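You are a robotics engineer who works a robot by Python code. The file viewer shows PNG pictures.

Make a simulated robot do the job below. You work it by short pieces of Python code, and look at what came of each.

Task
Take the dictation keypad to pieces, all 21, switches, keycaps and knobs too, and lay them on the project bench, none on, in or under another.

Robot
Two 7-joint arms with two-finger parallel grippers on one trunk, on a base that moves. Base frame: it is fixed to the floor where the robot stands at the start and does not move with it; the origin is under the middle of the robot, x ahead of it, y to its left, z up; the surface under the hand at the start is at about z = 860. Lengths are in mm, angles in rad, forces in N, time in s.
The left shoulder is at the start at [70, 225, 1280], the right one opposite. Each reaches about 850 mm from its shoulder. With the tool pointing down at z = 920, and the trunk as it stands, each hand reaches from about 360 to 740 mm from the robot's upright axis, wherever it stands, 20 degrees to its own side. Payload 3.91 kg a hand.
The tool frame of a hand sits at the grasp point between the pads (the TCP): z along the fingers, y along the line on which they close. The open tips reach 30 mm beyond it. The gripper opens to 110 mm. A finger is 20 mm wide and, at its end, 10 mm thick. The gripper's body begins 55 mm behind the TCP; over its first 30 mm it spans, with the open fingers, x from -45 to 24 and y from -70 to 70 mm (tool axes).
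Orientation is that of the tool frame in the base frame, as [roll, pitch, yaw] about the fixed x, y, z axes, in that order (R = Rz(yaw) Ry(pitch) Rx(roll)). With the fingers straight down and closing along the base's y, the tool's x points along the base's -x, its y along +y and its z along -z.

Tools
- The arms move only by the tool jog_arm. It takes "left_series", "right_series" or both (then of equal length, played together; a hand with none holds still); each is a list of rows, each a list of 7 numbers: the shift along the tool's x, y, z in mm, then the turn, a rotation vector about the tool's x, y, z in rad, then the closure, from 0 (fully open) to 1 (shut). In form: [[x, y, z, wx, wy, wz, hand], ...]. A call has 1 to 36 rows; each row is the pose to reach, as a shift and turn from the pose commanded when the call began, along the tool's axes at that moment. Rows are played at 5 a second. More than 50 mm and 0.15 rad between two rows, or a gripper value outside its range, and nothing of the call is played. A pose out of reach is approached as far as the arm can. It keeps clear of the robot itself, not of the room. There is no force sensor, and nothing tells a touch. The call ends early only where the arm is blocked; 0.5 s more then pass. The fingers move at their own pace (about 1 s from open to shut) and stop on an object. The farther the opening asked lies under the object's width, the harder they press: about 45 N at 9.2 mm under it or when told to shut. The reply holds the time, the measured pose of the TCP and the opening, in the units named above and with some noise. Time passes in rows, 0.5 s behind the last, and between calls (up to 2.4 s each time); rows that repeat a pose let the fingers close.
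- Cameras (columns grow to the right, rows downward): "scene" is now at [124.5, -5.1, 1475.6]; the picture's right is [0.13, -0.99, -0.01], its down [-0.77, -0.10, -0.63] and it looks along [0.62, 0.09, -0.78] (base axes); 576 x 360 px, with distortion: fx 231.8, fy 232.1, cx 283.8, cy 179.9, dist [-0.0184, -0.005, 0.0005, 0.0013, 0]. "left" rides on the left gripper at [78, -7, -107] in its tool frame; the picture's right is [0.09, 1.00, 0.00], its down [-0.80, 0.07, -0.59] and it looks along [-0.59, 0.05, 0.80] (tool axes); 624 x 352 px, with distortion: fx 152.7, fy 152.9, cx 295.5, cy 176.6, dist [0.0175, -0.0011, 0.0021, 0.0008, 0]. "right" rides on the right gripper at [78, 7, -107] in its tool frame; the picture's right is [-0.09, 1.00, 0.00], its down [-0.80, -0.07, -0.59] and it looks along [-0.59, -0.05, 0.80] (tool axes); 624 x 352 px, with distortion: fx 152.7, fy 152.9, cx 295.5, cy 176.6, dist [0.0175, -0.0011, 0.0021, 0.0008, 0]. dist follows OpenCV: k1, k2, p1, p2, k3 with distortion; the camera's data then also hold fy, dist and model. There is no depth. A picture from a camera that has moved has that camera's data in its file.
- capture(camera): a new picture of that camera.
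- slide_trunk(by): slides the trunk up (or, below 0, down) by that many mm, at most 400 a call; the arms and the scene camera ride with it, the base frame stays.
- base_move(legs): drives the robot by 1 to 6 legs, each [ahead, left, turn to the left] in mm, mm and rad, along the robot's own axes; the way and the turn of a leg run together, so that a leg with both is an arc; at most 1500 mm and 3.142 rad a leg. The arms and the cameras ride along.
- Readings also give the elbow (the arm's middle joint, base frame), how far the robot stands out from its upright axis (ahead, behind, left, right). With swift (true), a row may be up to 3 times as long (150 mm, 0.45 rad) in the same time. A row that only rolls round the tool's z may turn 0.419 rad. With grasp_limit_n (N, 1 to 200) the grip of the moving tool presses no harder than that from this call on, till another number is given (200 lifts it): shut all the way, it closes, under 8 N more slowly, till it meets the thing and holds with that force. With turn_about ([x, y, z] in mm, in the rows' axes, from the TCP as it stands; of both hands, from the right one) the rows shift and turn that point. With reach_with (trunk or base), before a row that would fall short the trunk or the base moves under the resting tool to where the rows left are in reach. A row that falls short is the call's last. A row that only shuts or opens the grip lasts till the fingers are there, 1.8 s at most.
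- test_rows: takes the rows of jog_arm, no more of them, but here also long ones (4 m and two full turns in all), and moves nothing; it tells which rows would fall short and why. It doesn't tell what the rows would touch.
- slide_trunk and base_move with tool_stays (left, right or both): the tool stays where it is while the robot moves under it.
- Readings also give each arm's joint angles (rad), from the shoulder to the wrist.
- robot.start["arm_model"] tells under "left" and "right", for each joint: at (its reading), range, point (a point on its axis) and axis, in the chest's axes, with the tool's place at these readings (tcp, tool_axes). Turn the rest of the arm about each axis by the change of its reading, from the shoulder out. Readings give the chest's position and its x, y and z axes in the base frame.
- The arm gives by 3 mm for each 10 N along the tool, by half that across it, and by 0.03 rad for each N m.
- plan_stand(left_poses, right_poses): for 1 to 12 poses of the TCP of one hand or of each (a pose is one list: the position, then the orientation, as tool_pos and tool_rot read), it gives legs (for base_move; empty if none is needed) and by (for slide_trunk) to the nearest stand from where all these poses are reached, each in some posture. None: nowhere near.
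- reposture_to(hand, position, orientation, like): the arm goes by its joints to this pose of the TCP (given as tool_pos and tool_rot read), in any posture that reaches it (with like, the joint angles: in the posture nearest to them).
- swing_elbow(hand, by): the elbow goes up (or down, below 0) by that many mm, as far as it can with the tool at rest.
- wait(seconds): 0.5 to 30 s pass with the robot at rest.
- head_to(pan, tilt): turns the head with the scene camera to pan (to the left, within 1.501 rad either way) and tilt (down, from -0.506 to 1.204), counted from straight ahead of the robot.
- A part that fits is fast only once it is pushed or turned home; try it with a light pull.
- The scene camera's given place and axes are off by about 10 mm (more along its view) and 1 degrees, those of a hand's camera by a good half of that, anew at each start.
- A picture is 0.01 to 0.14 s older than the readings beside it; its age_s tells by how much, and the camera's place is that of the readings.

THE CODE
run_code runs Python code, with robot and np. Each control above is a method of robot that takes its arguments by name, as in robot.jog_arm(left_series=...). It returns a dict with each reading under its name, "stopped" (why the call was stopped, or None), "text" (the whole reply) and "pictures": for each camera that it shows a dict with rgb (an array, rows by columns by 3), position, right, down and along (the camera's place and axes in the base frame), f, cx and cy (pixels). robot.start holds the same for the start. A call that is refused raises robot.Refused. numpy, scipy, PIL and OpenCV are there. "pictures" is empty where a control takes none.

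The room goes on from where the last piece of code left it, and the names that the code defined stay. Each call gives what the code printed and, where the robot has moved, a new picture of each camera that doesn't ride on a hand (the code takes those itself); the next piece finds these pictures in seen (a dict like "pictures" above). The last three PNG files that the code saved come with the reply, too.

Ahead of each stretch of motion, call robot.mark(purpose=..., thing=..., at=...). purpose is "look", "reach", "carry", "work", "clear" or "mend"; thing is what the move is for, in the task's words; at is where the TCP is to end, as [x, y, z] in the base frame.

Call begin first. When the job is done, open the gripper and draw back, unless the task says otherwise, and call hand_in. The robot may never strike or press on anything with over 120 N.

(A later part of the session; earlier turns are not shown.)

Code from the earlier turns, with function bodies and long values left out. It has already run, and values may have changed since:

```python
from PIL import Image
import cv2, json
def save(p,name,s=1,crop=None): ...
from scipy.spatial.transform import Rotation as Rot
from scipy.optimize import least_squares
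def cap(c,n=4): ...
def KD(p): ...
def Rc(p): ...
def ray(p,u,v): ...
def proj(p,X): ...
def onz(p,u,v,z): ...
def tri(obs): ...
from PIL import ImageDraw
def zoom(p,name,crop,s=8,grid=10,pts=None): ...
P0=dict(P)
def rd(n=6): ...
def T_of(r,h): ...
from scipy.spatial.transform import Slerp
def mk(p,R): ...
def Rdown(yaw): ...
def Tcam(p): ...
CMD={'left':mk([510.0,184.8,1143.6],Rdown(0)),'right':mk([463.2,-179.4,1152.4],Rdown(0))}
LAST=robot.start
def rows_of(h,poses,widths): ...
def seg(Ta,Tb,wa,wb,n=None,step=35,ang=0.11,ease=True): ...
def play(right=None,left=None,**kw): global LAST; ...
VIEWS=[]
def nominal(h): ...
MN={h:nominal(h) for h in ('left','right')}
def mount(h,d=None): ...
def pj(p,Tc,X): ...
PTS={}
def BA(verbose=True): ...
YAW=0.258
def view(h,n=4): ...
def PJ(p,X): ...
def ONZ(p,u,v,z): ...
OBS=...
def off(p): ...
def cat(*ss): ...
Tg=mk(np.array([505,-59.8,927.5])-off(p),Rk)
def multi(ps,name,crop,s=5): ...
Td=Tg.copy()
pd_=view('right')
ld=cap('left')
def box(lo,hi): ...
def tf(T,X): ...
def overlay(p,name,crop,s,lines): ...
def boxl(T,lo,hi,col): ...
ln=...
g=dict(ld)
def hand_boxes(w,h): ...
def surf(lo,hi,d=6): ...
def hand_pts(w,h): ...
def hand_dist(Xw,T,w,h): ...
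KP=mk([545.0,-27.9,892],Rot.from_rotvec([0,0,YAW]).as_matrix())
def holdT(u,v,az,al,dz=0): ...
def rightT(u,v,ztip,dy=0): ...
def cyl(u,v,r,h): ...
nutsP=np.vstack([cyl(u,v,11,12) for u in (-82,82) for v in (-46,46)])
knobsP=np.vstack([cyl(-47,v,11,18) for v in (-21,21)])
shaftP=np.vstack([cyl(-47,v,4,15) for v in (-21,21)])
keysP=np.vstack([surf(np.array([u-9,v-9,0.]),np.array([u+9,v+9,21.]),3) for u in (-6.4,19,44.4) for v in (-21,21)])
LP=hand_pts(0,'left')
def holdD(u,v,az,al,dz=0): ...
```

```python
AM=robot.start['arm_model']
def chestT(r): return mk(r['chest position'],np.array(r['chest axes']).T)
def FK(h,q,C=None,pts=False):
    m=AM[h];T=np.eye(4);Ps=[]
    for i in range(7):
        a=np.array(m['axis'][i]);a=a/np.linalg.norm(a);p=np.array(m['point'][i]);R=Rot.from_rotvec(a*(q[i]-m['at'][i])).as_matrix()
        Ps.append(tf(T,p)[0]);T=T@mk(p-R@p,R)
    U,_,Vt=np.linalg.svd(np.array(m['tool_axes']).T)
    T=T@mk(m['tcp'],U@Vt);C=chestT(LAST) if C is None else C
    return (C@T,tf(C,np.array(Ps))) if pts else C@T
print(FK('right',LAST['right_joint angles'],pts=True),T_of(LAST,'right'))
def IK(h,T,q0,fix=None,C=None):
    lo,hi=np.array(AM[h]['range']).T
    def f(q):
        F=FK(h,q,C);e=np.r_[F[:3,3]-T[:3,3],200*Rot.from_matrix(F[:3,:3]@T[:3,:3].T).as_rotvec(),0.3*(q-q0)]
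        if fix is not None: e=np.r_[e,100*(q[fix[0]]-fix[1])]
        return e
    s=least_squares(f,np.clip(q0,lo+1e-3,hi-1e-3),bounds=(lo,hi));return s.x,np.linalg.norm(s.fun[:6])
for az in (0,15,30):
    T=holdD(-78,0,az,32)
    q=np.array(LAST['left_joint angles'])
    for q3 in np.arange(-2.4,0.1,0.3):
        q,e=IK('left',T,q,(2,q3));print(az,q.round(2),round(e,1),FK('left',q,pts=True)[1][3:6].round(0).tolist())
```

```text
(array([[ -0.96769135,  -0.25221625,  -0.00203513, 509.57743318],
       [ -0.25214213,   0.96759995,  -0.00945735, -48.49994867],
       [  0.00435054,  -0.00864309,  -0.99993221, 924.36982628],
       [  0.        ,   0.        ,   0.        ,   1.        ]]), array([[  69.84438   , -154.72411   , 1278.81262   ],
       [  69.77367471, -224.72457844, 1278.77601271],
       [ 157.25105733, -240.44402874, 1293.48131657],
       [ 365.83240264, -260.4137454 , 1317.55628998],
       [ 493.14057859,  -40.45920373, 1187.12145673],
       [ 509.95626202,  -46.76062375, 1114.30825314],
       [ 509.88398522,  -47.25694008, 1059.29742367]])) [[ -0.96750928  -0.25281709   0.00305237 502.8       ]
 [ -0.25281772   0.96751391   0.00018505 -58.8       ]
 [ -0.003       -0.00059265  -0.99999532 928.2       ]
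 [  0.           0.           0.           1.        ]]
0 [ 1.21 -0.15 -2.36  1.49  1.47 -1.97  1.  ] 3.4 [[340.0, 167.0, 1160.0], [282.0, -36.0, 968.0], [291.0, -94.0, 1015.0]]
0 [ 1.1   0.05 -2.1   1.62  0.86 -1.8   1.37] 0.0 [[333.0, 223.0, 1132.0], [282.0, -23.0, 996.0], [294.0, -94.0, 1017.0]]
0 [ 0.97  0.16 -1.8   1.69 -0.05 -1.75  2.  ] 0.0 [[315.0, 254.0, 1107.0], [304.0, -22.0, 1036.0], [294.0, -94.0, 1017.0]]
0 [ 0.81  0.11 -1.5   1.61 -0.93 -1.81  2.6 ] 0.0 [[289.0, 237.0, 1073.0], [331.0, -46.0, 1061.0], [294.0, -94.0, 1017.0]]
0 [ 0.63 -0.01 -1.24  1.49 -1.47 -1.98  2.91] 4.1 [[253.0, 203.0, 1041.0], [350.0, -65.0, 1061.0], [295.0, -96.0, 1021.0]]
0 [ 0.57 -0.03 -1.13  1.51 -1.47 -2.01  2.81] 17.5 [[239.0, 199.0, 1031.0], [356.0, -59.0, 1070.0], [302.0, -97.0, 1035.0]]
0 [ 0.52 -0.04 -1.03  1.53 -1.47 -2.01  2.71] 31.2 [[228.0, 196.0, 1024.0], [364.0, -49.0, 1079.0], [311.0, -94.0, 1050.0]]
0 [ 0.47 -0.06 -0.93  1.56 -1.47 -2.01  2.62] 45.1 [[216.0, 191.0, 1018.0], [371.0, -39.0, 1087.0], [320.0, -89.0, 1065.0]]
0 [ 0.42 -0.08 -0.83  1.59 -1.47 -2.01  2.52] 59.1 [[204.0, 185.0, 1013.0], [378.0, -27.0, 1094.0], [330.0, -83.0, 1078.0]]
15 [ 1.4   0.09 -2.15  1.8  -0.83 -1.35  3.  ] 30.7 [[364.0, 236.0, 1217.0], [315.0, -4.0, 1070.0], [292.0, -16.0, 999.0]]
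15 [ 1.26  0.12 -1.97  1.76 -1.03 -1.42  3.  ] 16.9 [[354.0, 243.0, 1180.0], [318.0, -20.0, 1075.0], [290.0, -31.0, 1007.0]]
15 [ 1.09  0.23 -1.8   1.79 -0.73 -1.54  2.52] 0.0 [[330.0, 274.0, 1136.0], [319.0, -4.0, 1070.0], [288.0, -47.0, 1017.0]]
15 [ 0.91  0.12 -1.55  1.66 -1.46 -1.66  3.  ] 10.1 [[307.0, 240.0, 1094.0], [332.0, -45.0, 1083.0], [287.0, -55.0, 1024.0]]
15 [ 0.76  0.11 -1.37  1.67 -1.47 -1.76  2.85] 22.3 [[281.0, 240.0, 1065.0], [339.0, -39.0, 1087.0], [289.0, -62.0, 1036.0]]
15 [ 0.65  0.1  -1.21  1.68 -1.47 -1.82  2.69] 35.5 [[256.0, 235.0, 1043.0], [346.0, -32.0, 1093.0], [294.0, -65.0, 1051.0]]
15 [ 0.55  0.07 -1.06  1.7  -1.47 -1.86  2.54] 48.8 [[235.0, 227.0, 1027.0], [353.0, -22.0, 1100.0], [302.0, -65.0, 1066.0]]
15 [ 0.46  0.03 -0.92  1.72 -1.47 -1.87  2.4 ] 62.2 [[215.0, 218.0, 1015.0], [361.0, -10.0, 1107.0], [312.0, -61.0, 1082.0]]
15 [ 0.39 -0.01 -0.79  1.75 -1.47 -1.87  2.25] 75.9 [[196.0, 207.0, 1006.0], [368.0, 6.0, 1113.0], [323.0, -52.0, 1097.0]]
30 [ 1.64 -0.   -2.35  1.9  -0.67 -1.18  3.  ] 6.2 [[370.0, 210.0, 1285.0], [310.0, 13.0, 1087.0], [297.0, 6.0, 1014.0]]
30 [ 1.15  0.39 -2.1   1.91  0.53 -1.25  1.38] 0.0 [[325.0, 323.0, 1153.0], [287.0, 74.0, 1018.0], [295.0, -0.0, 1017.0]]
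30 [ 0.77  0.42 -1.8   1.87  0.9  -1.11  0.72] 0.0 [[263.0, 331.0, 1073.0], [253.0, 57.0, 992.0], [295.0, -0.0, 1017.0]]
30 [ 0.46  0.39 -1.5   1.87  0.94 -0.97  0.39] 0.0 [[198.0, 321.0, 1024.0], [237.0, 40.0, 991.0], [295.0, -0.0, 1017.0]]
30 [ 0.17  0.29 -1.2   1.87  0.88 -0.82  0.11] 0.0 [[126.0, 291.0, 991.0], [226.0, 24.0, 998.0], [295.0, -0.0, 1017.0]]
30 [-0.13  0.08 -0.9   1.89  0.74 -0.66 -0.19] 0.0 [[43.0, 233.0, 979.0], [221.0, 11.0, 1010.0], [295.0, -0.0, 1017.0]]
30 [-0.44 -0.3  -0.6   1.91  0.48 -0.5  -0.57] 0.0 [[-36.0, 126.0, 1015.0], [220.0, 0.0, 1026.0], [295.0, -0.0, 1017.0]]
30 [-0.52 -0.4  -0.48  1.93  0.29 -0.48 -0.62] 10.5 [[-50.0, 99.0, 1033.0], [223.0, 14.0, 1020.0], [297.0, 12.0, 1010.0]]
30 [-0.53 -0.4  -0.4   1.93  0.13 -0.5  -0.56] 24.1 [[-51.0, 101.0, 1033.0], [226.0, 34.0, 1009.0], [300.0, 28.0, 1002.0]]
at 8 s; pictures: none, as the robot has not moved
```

```python
from scipy.interpolate import CubicSpline, PchipInterpolator
def spline(Ts,ws,step=38,ang=0.115,n=None,e=0.5):
    Ps=np.array([T[:3,3] for T in Ts]);Rs=Rot.from_matrix([T[:3,:3] for T in Ts])
    ds=[max(np.linalg.norm(Ps[i+1]-Ps[i])/step,(Rs[i].inv()*Rs[i+1]).magnitude()/ang,1e-3) for i in range(len(Ts)-1)]
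    t=np.r_[0,np.cumsum(ds)];f=PchipInterpolator(t,Ps);sl=Slerp(t,Rs)
    n=n or int(np.ceil(t[-1]))
    while True:
        s=np.arange(1,n+1)/n;s=np.clip(((1-e)*s+e*(3*s*s-2*s**3))*t[-1],0,t[-1])
        out=[mk(f(x),sl(x).as_matrix()) for x in s];al=[Ts[0]]+out
        if all(np.linalg.norm(a[:3,3]-b[:3,3])<49 and Rot.from_matrix(a[:3,:3].T@b[:3,:3]).magnitude()<0.148 for a,b in zip(al,al[1:])): break
        n+=1
    return out,list(np.interp(s,t,ws))
Tpre=holdD(-92,0,0,32,16)
for name,wp in [('a',[mk([400,130,1030],holdD(0,0,45,50)[:3,:3]),mk([385,10,965],holdD(0,0,25,33)[:3,:3])]),
                ('b',[mk([410,150,1000],holdD(0,0,60,45)[:3,:3]),mk([390,20,950],holdD(0,0,35,32)[:3,:3])]),
                ('c',[mk([400,100,1020],holdD(0,0,35,45)[:3,:3]),mk([385,-10,955],holdD(0,0,10,32)[:3,:3])])]:
    s=spline([CMD['left']]+wp+[Tpre],[110,40,0,0])
    t=robot.test_rows(left_series=rows_of('left',*s));print(name,len(s[0]),t['text'])
    print([round(hand_dist(tf(T,hand_pts(w,'left')),CMD['right'],22,'right')) for T,w in zip(*s)],[round(tf(T,LP)[:,2].min()) for T in s[0]])
print(Tpre)
```

```text
a 16 every row is in reach
[124, 126, 129, 132, 135, 131, 125, 119, 98, 72, 60, 51, 30, 19, 17, 14] [1105, 1094, 1081, 1066, 1050, 1034, 1016, 999, 979, 960, 941, 925, 915, 907, 901, 898]
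b 20 every row is in reach
[124, 125, 128, 132, 136, 138, 138, 139, 138, 136, 117, 89, 70, 65, 51, 34, 25, 22, 18, 14] [1104, 1092, 1078, 1063, 1048, 1032, 1016, 1001, 986, 972, 956, 941, 926, 913, 908, 904, 901, 899, 898, 898]
c 14 every row is in reach
[123, 122, 122, 121, 116, 106, 96, 85, 69, 56, 46, 31, 18, 14] [1103, 1089, 1073, 1055, 1037, 1019, 1001, 983, 965, 949, 927, 913, 904, 898]
[[ -0.51238011  -0.25514726   0.81997958 436.56941084]
 [ -0.13520745   0.96690221   0.21637715 -56.51278777]
 [ -0.8480481    0.          -0.52991926 932.37805889]
 [  0.           0.           0.           1.        ]]
at 8 s; pictures: scene
```

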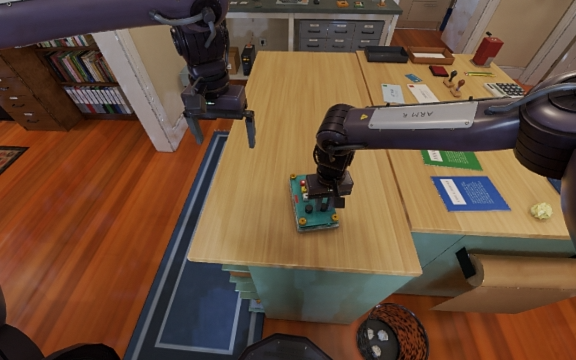

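```python
wp=[mk([400,130,1030],holdD(0,0,45,50)[:3,:3]),mk([385,10,965],holdD(0,0,25,33)[:3,:3])]
sL=spline([CMD['left']]+wp+[Tpre],[110,40,0,0])
robot.mark(purpose='reach',thing='dictation keypad',at=holdD(-78,0,0,32)[:3,3].tolist())
r=play(left=(sL[0][:12],sL[1][:12]),grasp_limit_n=30)
print(r['left_elbow'])
p=view('left');iL1=len(VIEWS)-1
zoom(p,'l.png',(0,0,624,352),2,grid=50)
zoom(p,'l2.png',(200,90,440,220),6,pts=PJ(p,list(PTS.values())))
```

```text
left t 11.1 pos [386.9, -4.4, 958.2] err [-0.3  0.3  0.7] rerr [ 0.005 -0.001  0.002] w 13.8 q [1.162, 0.487, -1.89, 2.175, -0.534, -1.581, 2.339]
[318.6, 348.7, 1162.0]
view 8 [388.58  -5.3  959.16] d [ 1.39 -0.56  1.65] [ 0.005  -0.001   0.0027]
at 11 s; pictures: scene, l.png, l2.png
```

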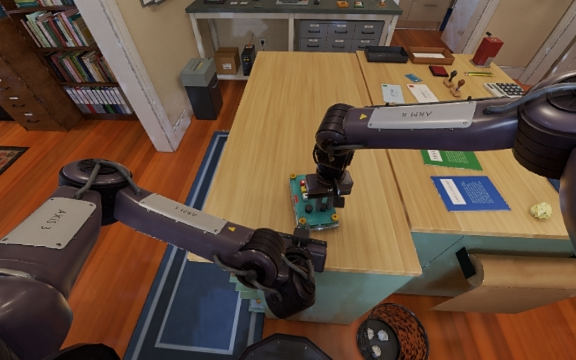

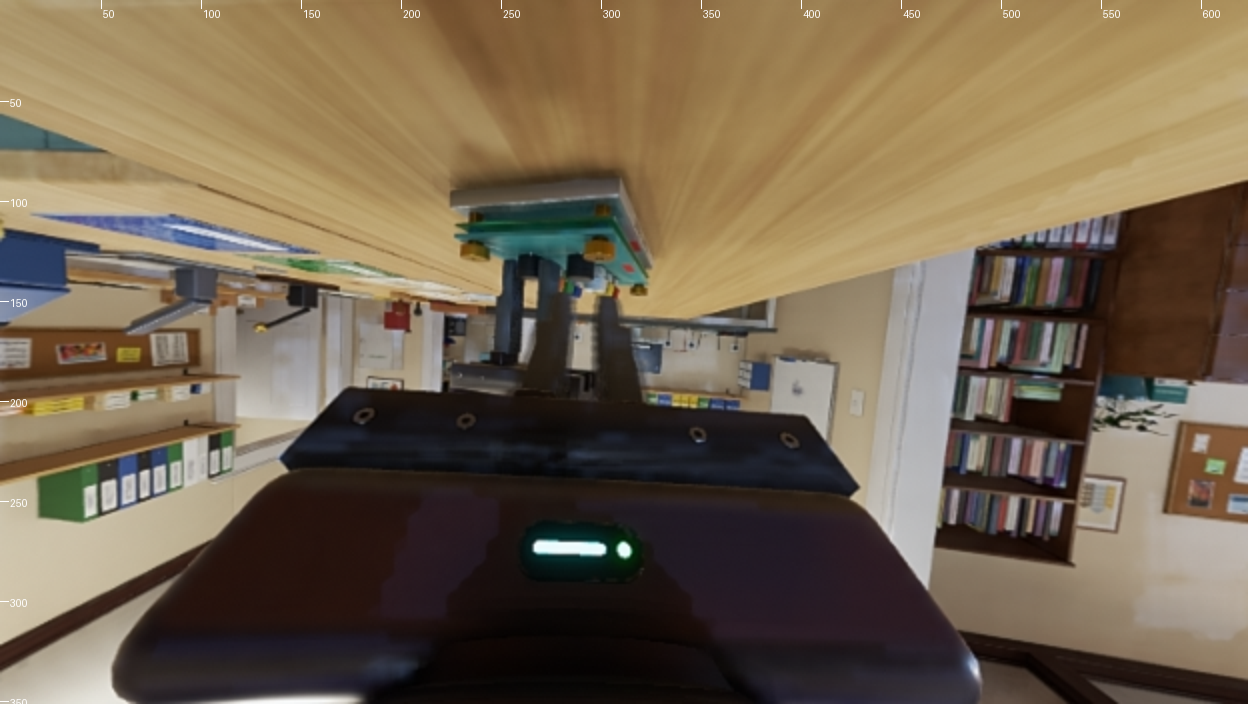

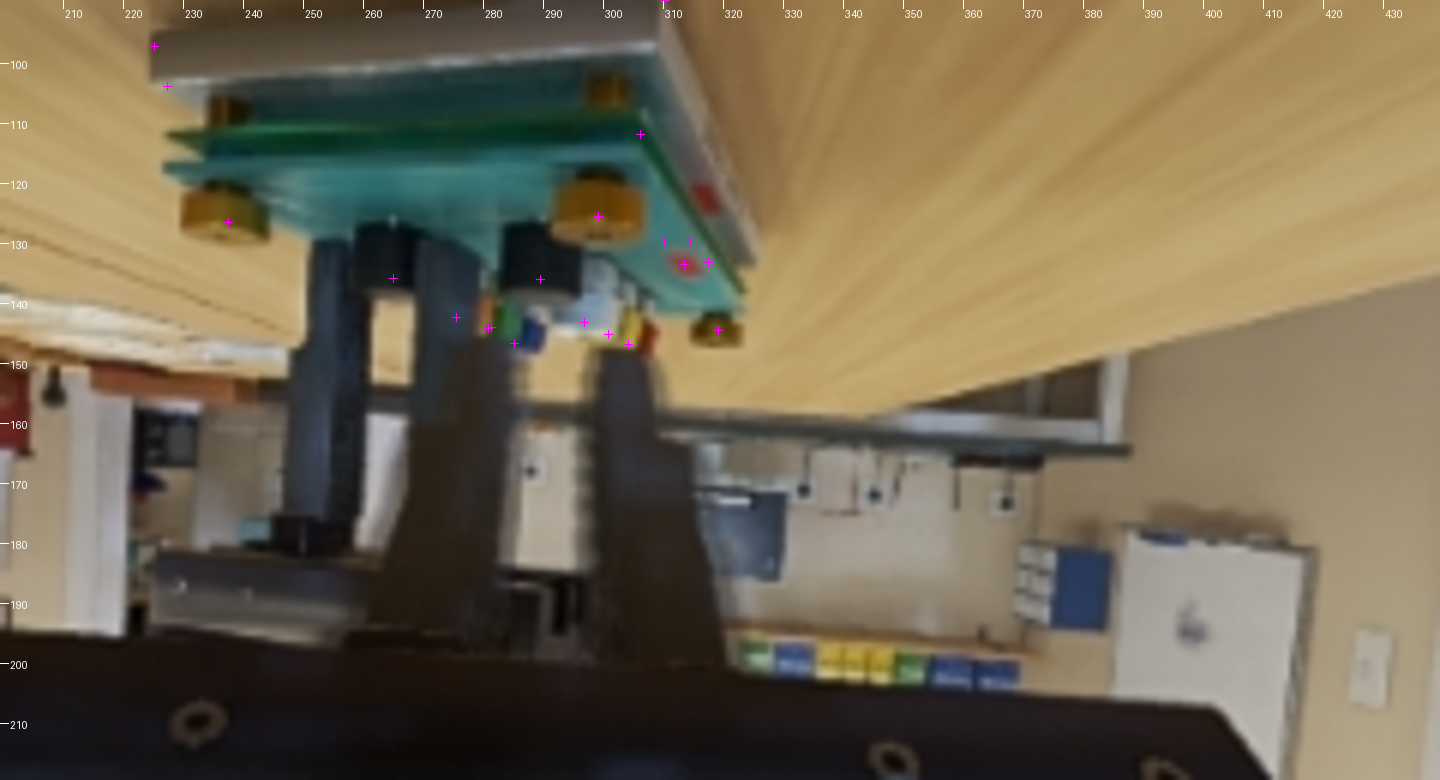

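```python
p8=VIEWS[8]
Tpre=holdD(-84,0,0,32,12)
s=spline([CMD['left'],sL[0][13],Tpre],[0,0,0],step=25,ang=0.09)
print([round(hand_dist(tf(T,LP),CMD['right'],22,'right')) for T in s[0]],[round(hand_dist(tf(KP,nutsP),T,0,'left')) for T in s[0]])
r=play(left=s)
print(r['left_elbow'])
p=view('left');pr=view('right')
def rot180(name): Image.open(name).rotate(180).save(name)
zoom(p,'l2.png',(200,90,400,210),7,pts=PJ(p,list(PTS.values())))
zoom(pr,'r.png',(200,20,420,210),6)
```

```text
[37, 20, 17, 13] [38, 28, 21, 25]
left t 13.5 pos [447.2, -52.2, 926.9] err [ 2.9  2.3 -1.5] rerr [-0.001 -0.001 -0.004] w 0.0 q [0.922, 0.209, -1.669, 1.726, -0.382, -1.747, 2.208]
[305.7, 268.5, 1098.6]
view 9 [447.81 -52.23 927.33] d [ 3.51  2.24 -1.05] [-0.0011 -0.0026 -0.0019]
view 10 [504.96 -58.4  929.03] d [ 2.36  2.58 -0.02] [ 0.0052 -0.0056  0.0022]
at 14 s; pictures: scene, l2.png, r.png
```

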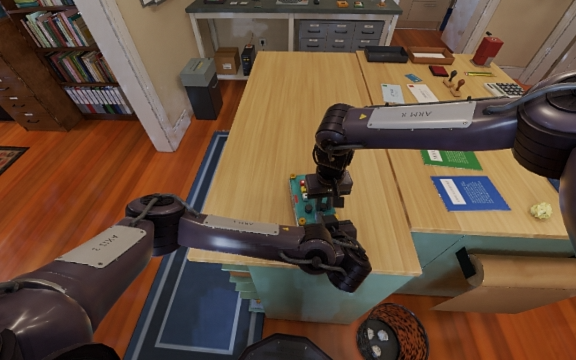

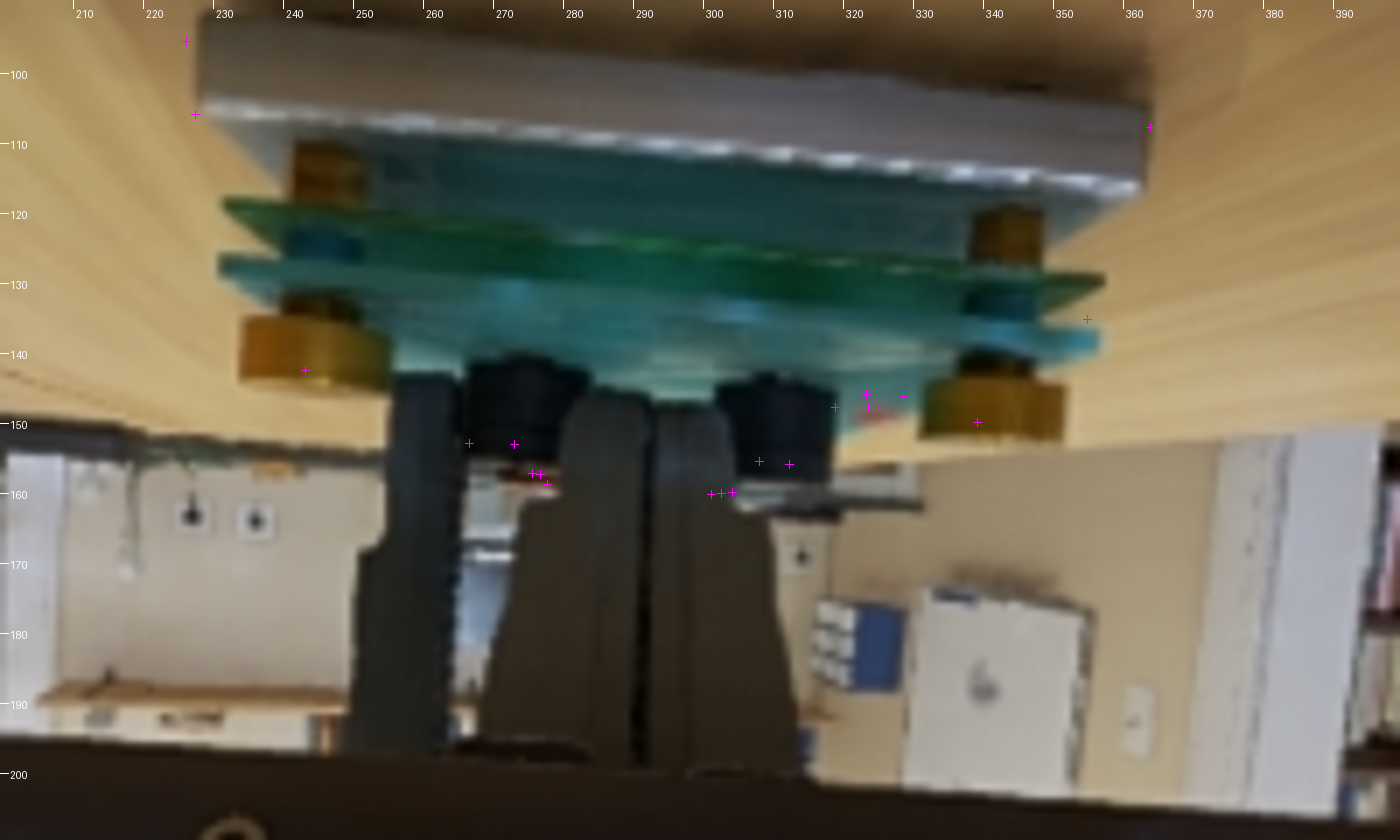

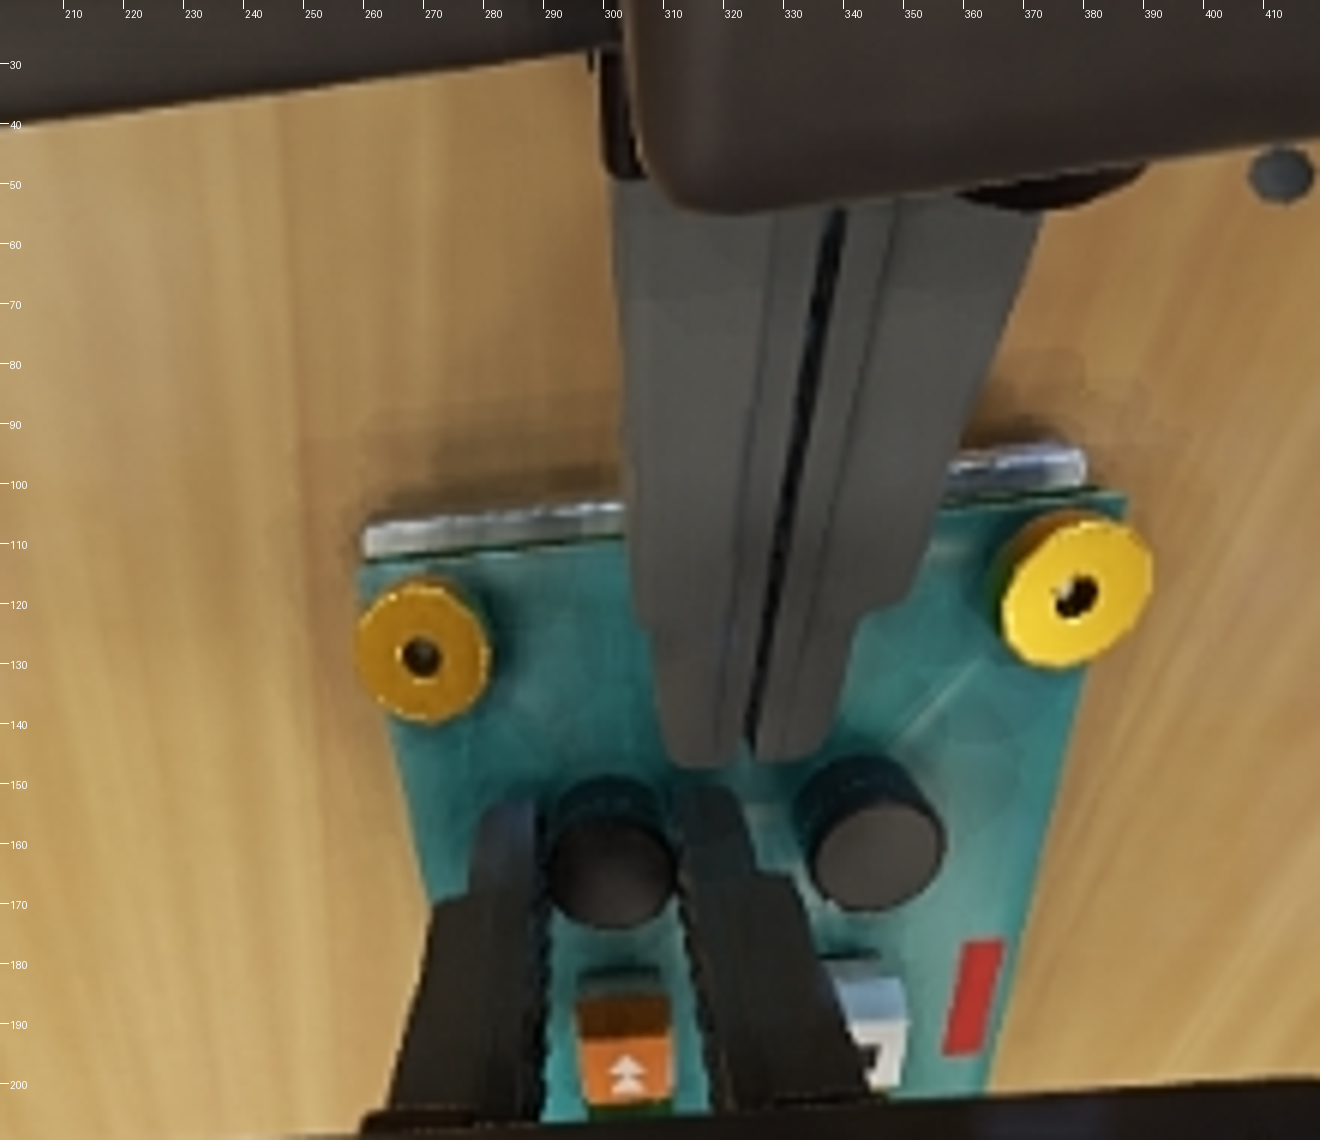

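```python
p9=VIEWS[9];p10=VIEWS[10]
OBS=[o for o in OBS if o[1] not in('pNR',)]
for k,uv in dict(cNR=(228.2,91.2),cNL=(363.5,104.3),pNR=(230.8,128.6),pNL=(356.3,140),NR=(244.5,144.3),NL=(341.3,152.2),kL=(310.2,158),kR=(273,155)).items(): OBS.append((p9,k,*uv,0.5))
for k,uv in dict(NR=(269.7,128.8),NL=(378.8,118.8),kL=(346,162),pNR=(259,113.8),pNL=(387.3,101.8),cNR=(260.3,106.5),cNL=(380.5,93.8),m1=(360.3,176.3),m2=(366.8,175.7),m3=(362.6,194.8),m4=(356.6,195.3),orange=(303.9,198)).items(): OBS.append((p10,k,*uv,0.4))
for k,uv in dict(NR=(236.7,128.5),NL=(299,128),cNR=(224.5,94.7),pNR=(226.7,117.8),pNL=(306,115.3),kL=(289.5,139),kR=(265,138),FL=(318.7,146.3)).items(): OBS.append((p8,k,*uv,0.6))
OBS+=[(VIEWS[3],'pNR',264.7,106.8,.5),(VIEWS[2],'pNR',275.3,102.3,.5)]
BA()
for k,v in PTS.items(): print(k,tf(np.linalg.inv(KP),v)[0].round(1))
def ONU(p,u,v,uu):
    Tc=np.linalg.inv(KP)@p['Tt']@mount(p['hand']);K,D=KD(p);x=cv2.undistortPoints(np.array([[[u,v]]],float),K,D)[0,0];d=Tc[:3,:3]@[x[0],x[1],1]
    return (Tc[:3,3]+d*(uu-Tc[0,3])/d[0]).round(1)
for n,uv,uu in [('baseb',(228.2,91.2),-94),('baseb',(363.5,104.3),-94),('baset',(227.6,104.5),-94),('baset',(362.3,117),-94),('pcb',(231.5,117.7),-91),('pcb',(357.3,128.6),-91),('plb',(230.8,125.8),-91),('plt',(230.8,128.6),-91),('plb',(356.5,136.5),-91),('plt',(356.3,140),-91),('nutb',(341.5,143.7),-82),('nutb',(244.5,135),-82),('nutl',(331,150),-82),('nutr',(351.8,151),-82),('rtip',(259.5,142.7),-50),('ltip',(292.5,146),-81),('knobb',(310,144.5),-47)]: print(n,ONU(p9,*uv,uu))
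```

```text
left [ 3.9247  2.5308  2.8215 -0.0054 -0.0031  0.0007] [0.4708 0.6548 0.7238 0.0031 0.0025 0.0023]
right [-4.5701  0.2448  0.7802  0.0147 -0.0075  0.0131] [0.348  0.3496 0.6425 0.0017 0.0018 0.0025]
scene [-0.3237 -6.5814 10.4681  0.0009  0.002   0.0248] [5.8241 6.0317 4.3279 0.0085 0.0083 0.0071]
FL [611.2  36.2 905.6] [1.4 0.9 1.5]
FR [633.7 -52.6 904.6] [1.2 0.7 1.4]
NL [453.1  -3.5 905.9] [0.4 0.4 0.5]
NR [475.4 -91.9 905.8] [0.4 0.3 0.5]
blue [591.6 -37.4 915.3] [1.  0.6 1.3]
cNL [438.1   8.  865.7] [0.4 0.6 1.1]
cNR [ 468.  -106.7  864.5] [0.5 0.4 0.6]
green [568.4 -43.5 913.5] [0.8 0.4 1. ]
kL [493.4 -19.1 912. ] [0.4 0.4 0.6]
kR [503.6 -59.7 911.8] [0.5 0.3 0.5]
m1 [517.5  11.9 894.6] [0.6 0.6 1. ]
m2 [515.8  19.  894.4] [0.6 0.6 1. ]
m3 [544.8  26.5 893.6] [0.8 0.7 1. ]
m4 [546.7  19.4 893.9] [0.8 0.7 1. ]
orange [543.1 -49.5 914. ] [0.7 0.4 0.9]
pNL [441.4   3.6 894.5] [0.4 0.4 0.5]
pNR [ 467.8 -103.1  894.3] [0.5 0.4 0.5]
red [582.6   3.8 914.8] [0.8 0.6 1.2]
white [532.4  -9.2 915.3] [0.6 0.5 1.1]
yellow [557.3  -2.7 915. ] [0.7 0.5 1.1]
rms 1.0787328334892523 fing [-0.7  0.1  0.   1.1 -0.4 -0.3 -0.1  0.1  0.4  1.1 -0.7  0.   0.3 -0.1  0.7  0.4  0.3 -0.8  0.1  0.1  0.2 -0.3 -1.2 -0.1]
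  out right ('NL', 366.2, 110.3, 0.3) [1. 0.]
  out right ('kL', 338.7, 148.8, 0.3) [ 0.8 -0.4]
  out right ('pNL', 373.3, 96.5, 0.5) [ 1.6 -0.1]
  out left ('cNL', 363.5, 104.3, 0.5) [2.6 1.7]
  out left ('NL', 341.3, 152.2, 0.5) [-1.3  0. ]
  out left ('kL', 310.2, 158, 0.5) [-1.4 -0.1]
  out right ('NR', 269.7, 128.8, 0.4) [-1.2  0.4]
  out right ('kL', 346, 162, 0.4) [-1.   0.2]
  out right ('pNR', 259, 113.8, 0.4) [-1.1  0.6]
  out right ('cNL', 380.5, 93.8, 0.4) [-2.  -0.5]
  out left ('cNR', 224.5, 94.7, 0.6) [1.4 0.2]
  out right ('pNR', 275.3, 102.3, 0.5) [ 0.8 -1.2]
FL [80.3 45.1 13.6]
FR [ 79.5 -46.5  12.6]
NL [-82.7  47.   13.9]
NR [-83.6 -44.1  13.8]
blue [ 42.7 -21.1  23.3]
cNL [-94.2  61.9 -26.3]
cNR [-94.6 -56.6 -27.5]
green [ 18.6 -21.   21.5]
kL [-47.6  21.7  20. ]
kR [-48.1 -20.2  19.8]
orange [ -7.3 -20.4  22. ]
red [44.4 21.  22.8]
white [-7.4 21.3 23.3]
yellow [18.3 21.2 23. ]
m1 [-16.4  45.5   2.6]
m2 [-16.2  52.8   2.4]
m3 [13.7 52.7  1.6]
m4 [13.7 45.3  1.9]
pNL [-92.1  56.9   2.5]
pNR [-93.8 -53.    2.3]
baseb [-94.  -56.  -27.8]
baseb [-94.   59.6 -27.6]
baset [-94.  -56.1 -17.1]
baset [-94.   59.8 -16.9]
pcb [-91.  -53.7  -7.4]
pcb [-91.   57.8  -7.5]
plb [-91.  -54.   -0.5]
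plt [-91.  -54.    1.9]
plb [-91.   57.8  -0.5]
plt [-91.   58.    2.6]
nutb [-82.   47.8   5.6]
nutb [-82.  -44.6   4.9]
nutl [-82.   38.2  12.3]
nutr [-82.   58.6  11.7]
rtip [-50.  -36.8   7.2]
ltip [-81.    0.9  11.3]
knobb [-47.   21.9   4.1]
at 14 s; pictures: none, as the robot has not moved
```

```python
YAW=0.247
KP=mk([543.3,-27.3,894.2],Rot.from_rotvec([0,0,YAW]).as_matrix())
U=KP[:3,0];V=KP[:3,1];Z=np.array([0,0,1.])
def sh(T,d): T=T.copy();T[:3,3]+=d;return T
robot.mark(purpose='work',thing='dictation keypad',at=(CMD['left'][:3,3]+[1,0,-12]).tolist())
r=play(left=seg(CMD['left'],sh(CMD['left'],1.0*U-0.8*V-12.5*Z),0,0,n=4))
la=view('left')
robot.mark(purpose='work',thing='knob',at=[505,-59,941])
r=play(right=seg(CMD['right'],sh(CMD['right'],12*Z),0,0,n=4,ease=False))
lb=view('left');rb=view('right')
def multi(ps,name,crop,s=5,rot=False,vert=False):
    ims=[Image.fromarray(p['rgb']).crop(crop).resize(((crop[2]-crop[0])*s,(crop[3]-crop[1])*s),Image.BICUBIC) for p in ps]
    if rot: ims=[i.rotate(180) for i in ims]
    w,h=ims[0].size
    W=Image.new('RGB',(w,h*len(ims)) if vert else (w*len(ims),h))
    for k,i in enumerate(ims): W.paste(i,(0,k*h) if vert else (k*w,0))
    W.save(name)
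multi([la,lb],'l.png',(210,100,390,200),6,True,True)
zoom(rb,'r.png',(230,90,400,210),6)
```

```text
left t 14.5 pos [445.5, -53.0, 918.6] err [0.  2.  2.7] rerr [-0.    -0.009  0.002] w 0.0 q [0.932, 0.197, -1.702, 1.7, -0.372, -1.735, 2.232]
view 11 [447.95 -53.02 919.79] d [2.48 1.98 3.91] [-0.     -0.0083  0.0006]
right t 16.2 pos [503.8, -57.7, 940.1] err [ 1.2  3.3 -0.9] rerr [ 0.004 -0.006 -0.   ] w 21.2 q [1.756, 0.178, -2.126, 1.419, -1.089, 0.257, 2.566]
view 12 [448.35 -53.09 919.53] d [2.88 1.91 3.65] [-0.0012 -0.0113 -0.    ]
view 13 [504.28 -60.42 940.76] d [ 1.67  0.56 -0.28] [ 0.002  -0.0066  0.0012]
at 16 s; pictures: scene, l.png, r.png
```

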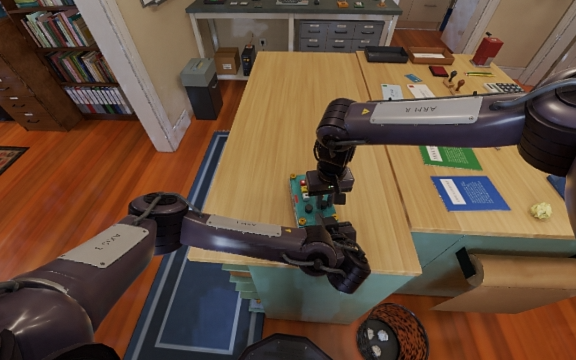

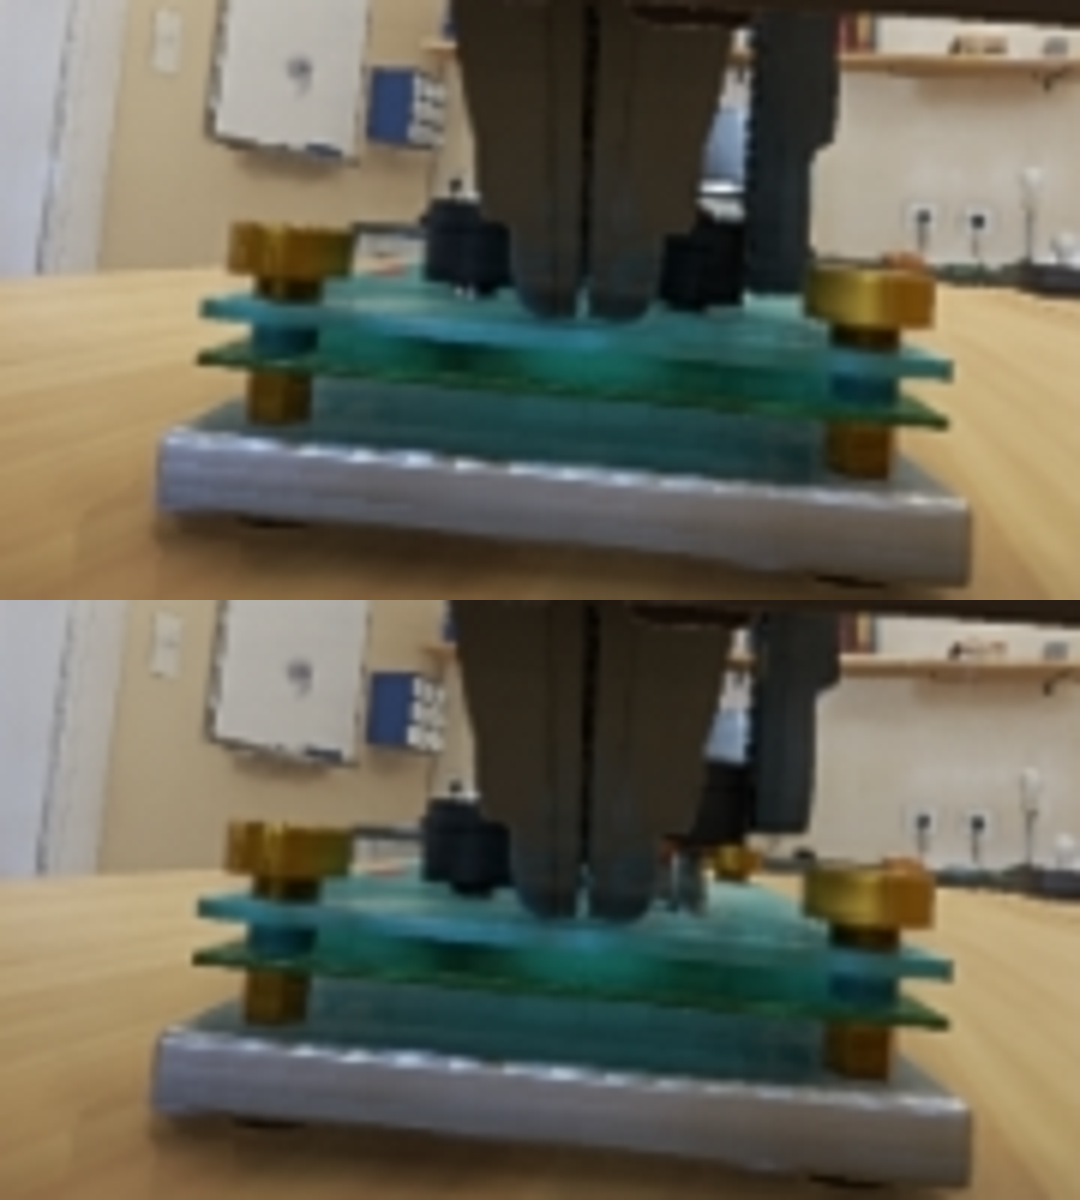

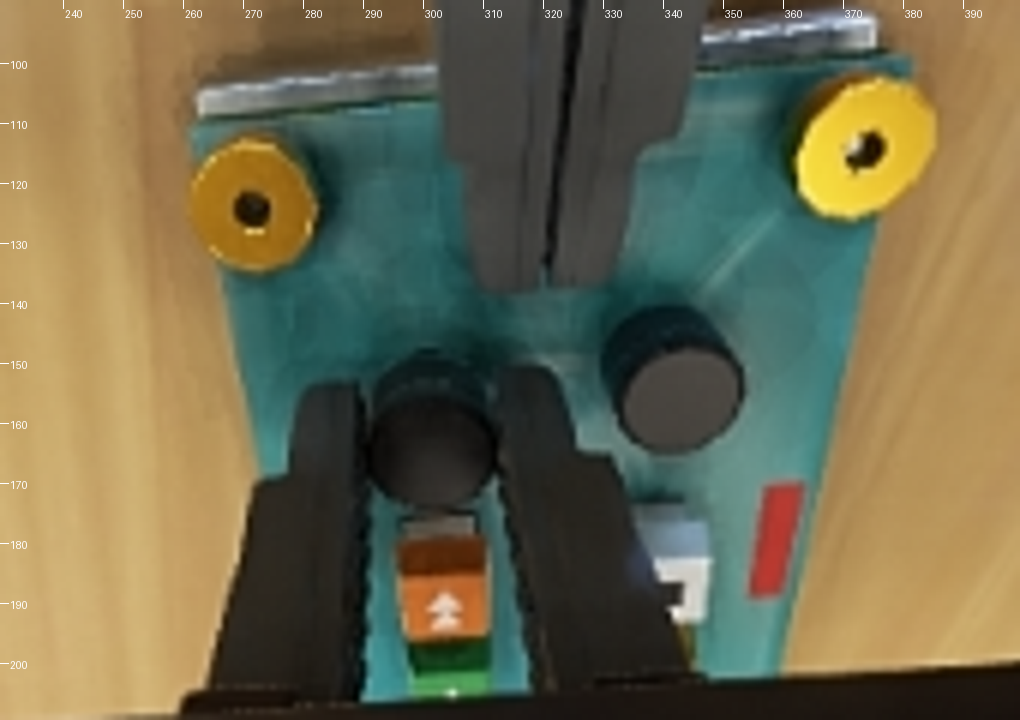

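```python
zoom(lb,'l.png',(215,95,300,175),12)
zoom(lb,'l2.png',(295,95,380,175),12)
def TRI(obs):
    A=np.zeros((3,3));b=np.zeros(3)
    for p,u,v in obs:
        Tc=p['Tt']@mount(p['hand']);K,D=KD(p);x=cv2.undistortPoints(np.array([[[u,v]]],float),K,D)[0,0];d=Tc[:3,:3]@[x[0],x[1],1];d/=np.linalg.norm(d)
        M=np.eye(3)-np.outer(d,d);A+=M;b+=M@Tc[:3,3]
    X=np.linalg.solve(A,b);return X.round(1),[(PJ(p,X)[0]-[u,v]).round(1) for p,u,v in obs]
S=P0['scene']
for uv in [(188,260),(421,274),(259,52),(356,52),(410,232)]: print(ONZ(S,*uv,861).round(0))
zoom(VIEWS[2],'r.png',(0,0,624,352),2,grid=50)
```

```text
[326. 293. 861.]
[ 354. -313.  861.]
[1631.  340.  861.]
[1665. -256.  861.]
[ 471. -311.  861.]
at 16 s; pictures: l.png, l2.png, r.png
```

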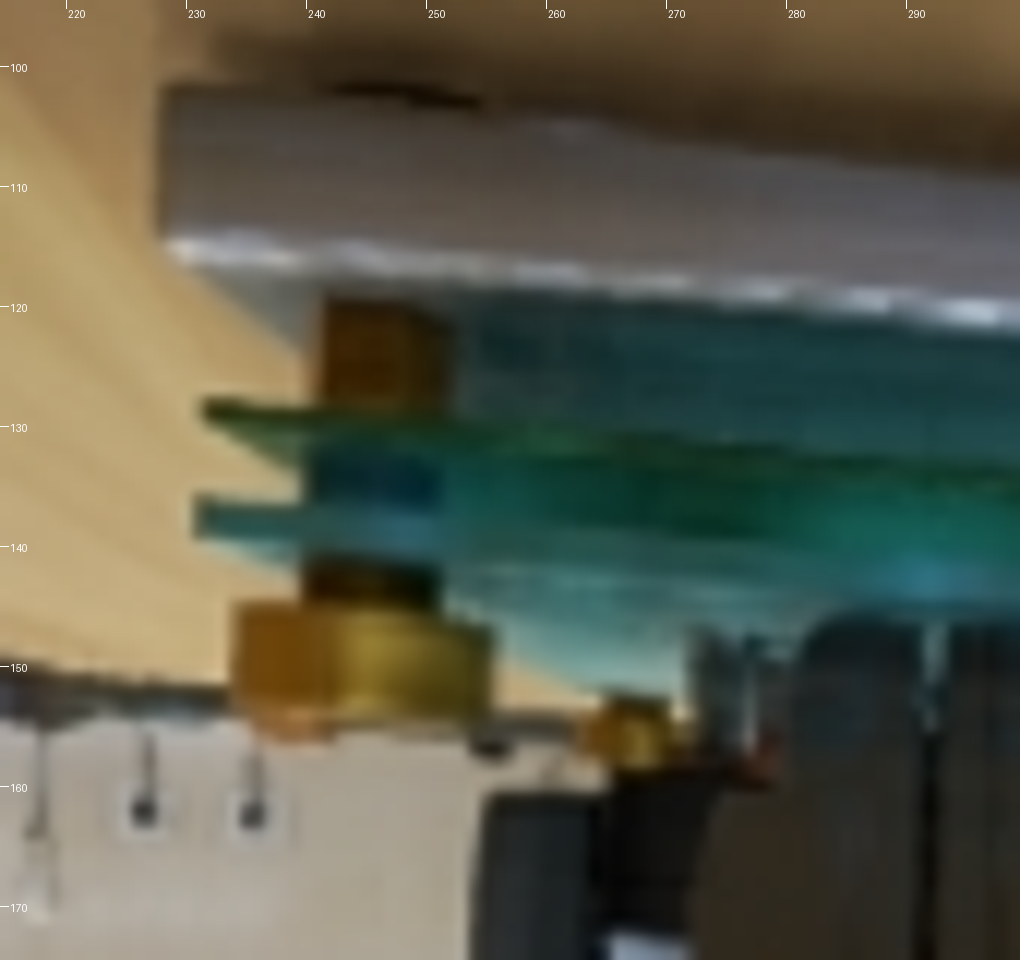

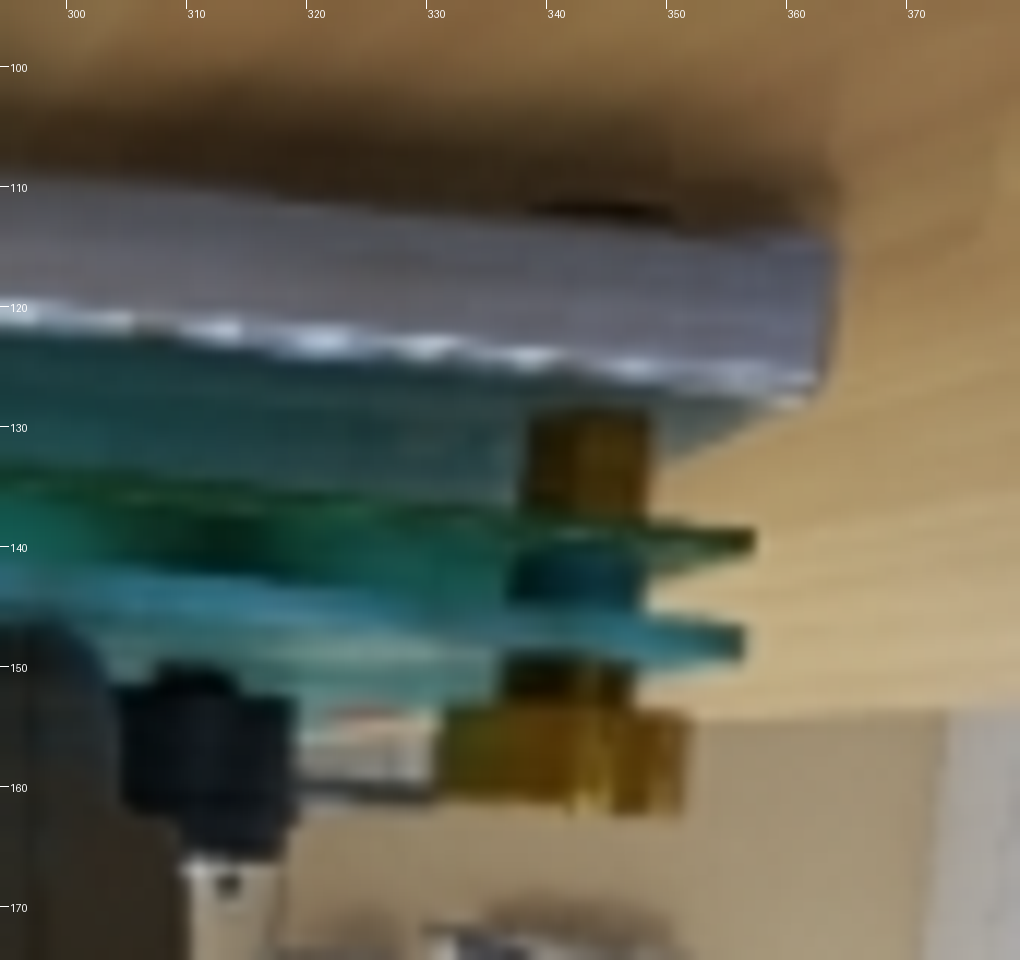

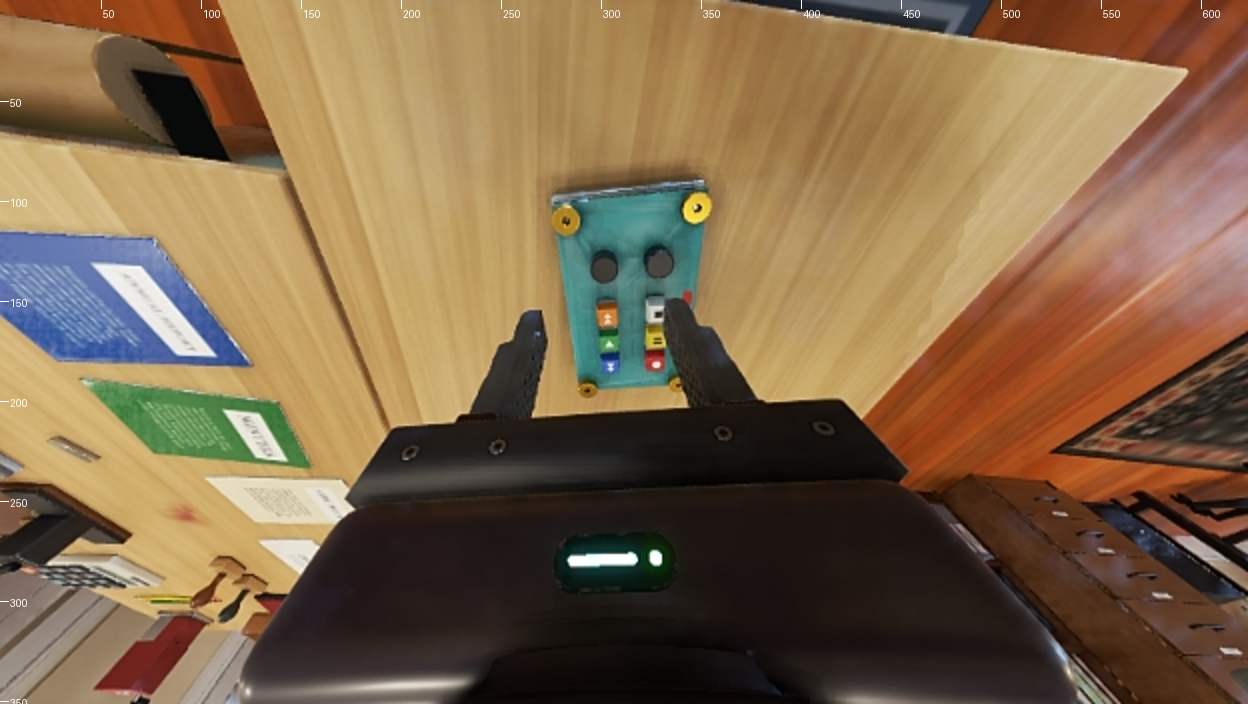

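```python
print(ONU(lb,247,101.2,-89),ONU(lb,343.5,111.2,-89),ONU(lb,268,158.3,-52),ONU(lb,259,160.5,-54))
ZT=862.0
RR=Rot.from_rotvec([-0.003,0.004,-0.001]).as_matrix()@Rdown(YAW)
DR=np.array([2.0,1.2,-0.6])
def RT(u,v,ztcp,d=None,R=None):
    p=tf(KP,[u,v,0])[0];p[2]=ztcp
    return mk(p-(DR if d is None else d),RR if R is None else R)
def arc(Ta,Tb,ztop,wa,wb,step=34,up=None,dn=None):
    # rise straight, sweep over, come down straight, as one smooth path
    A=Ta[:3,3];B=Tb[:3,3];L=np.linalg.norm((B-A)[:2]);pts=[A];
    za=max(ztop,A[2]);
    if ztop-A[2]>8: pts.append(np.r_[A[:2]+(B-A)[:2]*min(.04,3/L),ztop-min(6,(ztop-A[2])*.3)])
    pts.append(np.r_[A[:2]+(B-A)[:2]*.3,ztop+2]);pts.append(np.r_[A[:2]+(B-A)[:2]*.7,ztop+2])
    if ztop-B[2]>8:
        pts.append(np.r_[B[:2]-(B-A)[:2]*min(.05,5/L),ztop-min(10,(ztop-B[2])*.3)]);pts.append(np.r_[B[:2],B[2]+min(8,(ztop-B[2])*.3)])
    pts.append(B)
    d=np.r_[0,np.cumsum([np.linalg.norm((b-a)[:2])+1e-3 for a,b in zip(pts,pts[1:])])];sl=Slerp([0,1],Rot.from_matrix([Ta[:3,:3],Tb[:3,:3]]))
    Ts=[mk(p,sl(min(1,x/d[-1])).as_matrix()) for p,x in zip(pts,d)]
    return spline(Ts,list(wa+(wb-wa)*d/d[-1]),step=step,e=0.75)
def clear_lr(s,wr=None):
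    X=tf(sh(CMD['left'],np.array([2.8,1.9,3.7])),LP)
    return round(min(hand_dist(X,sh(T,DR),max(w,20) if wr is None else wr,'right') for T,w in zip(*s)))
def slot(u,v,below): return RT(u,v,ZT+below-0.3)
Tp=slot(-100,-115,33.2)
s=arc(CMD['right'],Tp,962,0,0)
print(len(s[0]),clear_lr(s),[tf(np.linalg.inv(KP),T[:3,3])[0].round(0).tolist() for T in s[0]])
robot.mark(purpose='carry',thing='knob',at=Tp[:3,3].tolist())
r=play(right=s)
p=view('right');l=view('left')
zoom(p,'r.png',(230,90,400,210),6)
zoom(l,'l.png',(100,80,260,200),7);rot180('l.png')
```

```text
[-89.  -44.  -31.9] [-89.   40.7 -31.6] [-52.  -27.9  14.7] [-54.  -37.5  18. ]
6 8 [[-50.0, -26.0, 63.0], [-66.0, -53.0, 70.0], [-85.0, -87.0, 70.0], [-100.0, -113.0, 52.0], [-102.0, -116.0, 19.0], [-102.0, -116.0, 1.0]]
right t 17.8 pos [475.5, -162.2, 894.3] err [ 3.   2.3 -1.2] rerr [ 0.004 -0.003  0.003] w 21.2 q [1.7, 0.482, -2.178, 1.616, -1.033, 0.094, 2.447]
view 14 [ 476.04 -161.39  893.6 ] d [ 3.59  3.07 -1.9 ] [ 0.0051 -0.0024  0.0001]
view 15 [448.37 -53.04 919.59] d [2.9  1.96 3.71] [-0.0017 -0.0112 -0.0005]
at 18 s; pictures: scene, r.png, l.png
```

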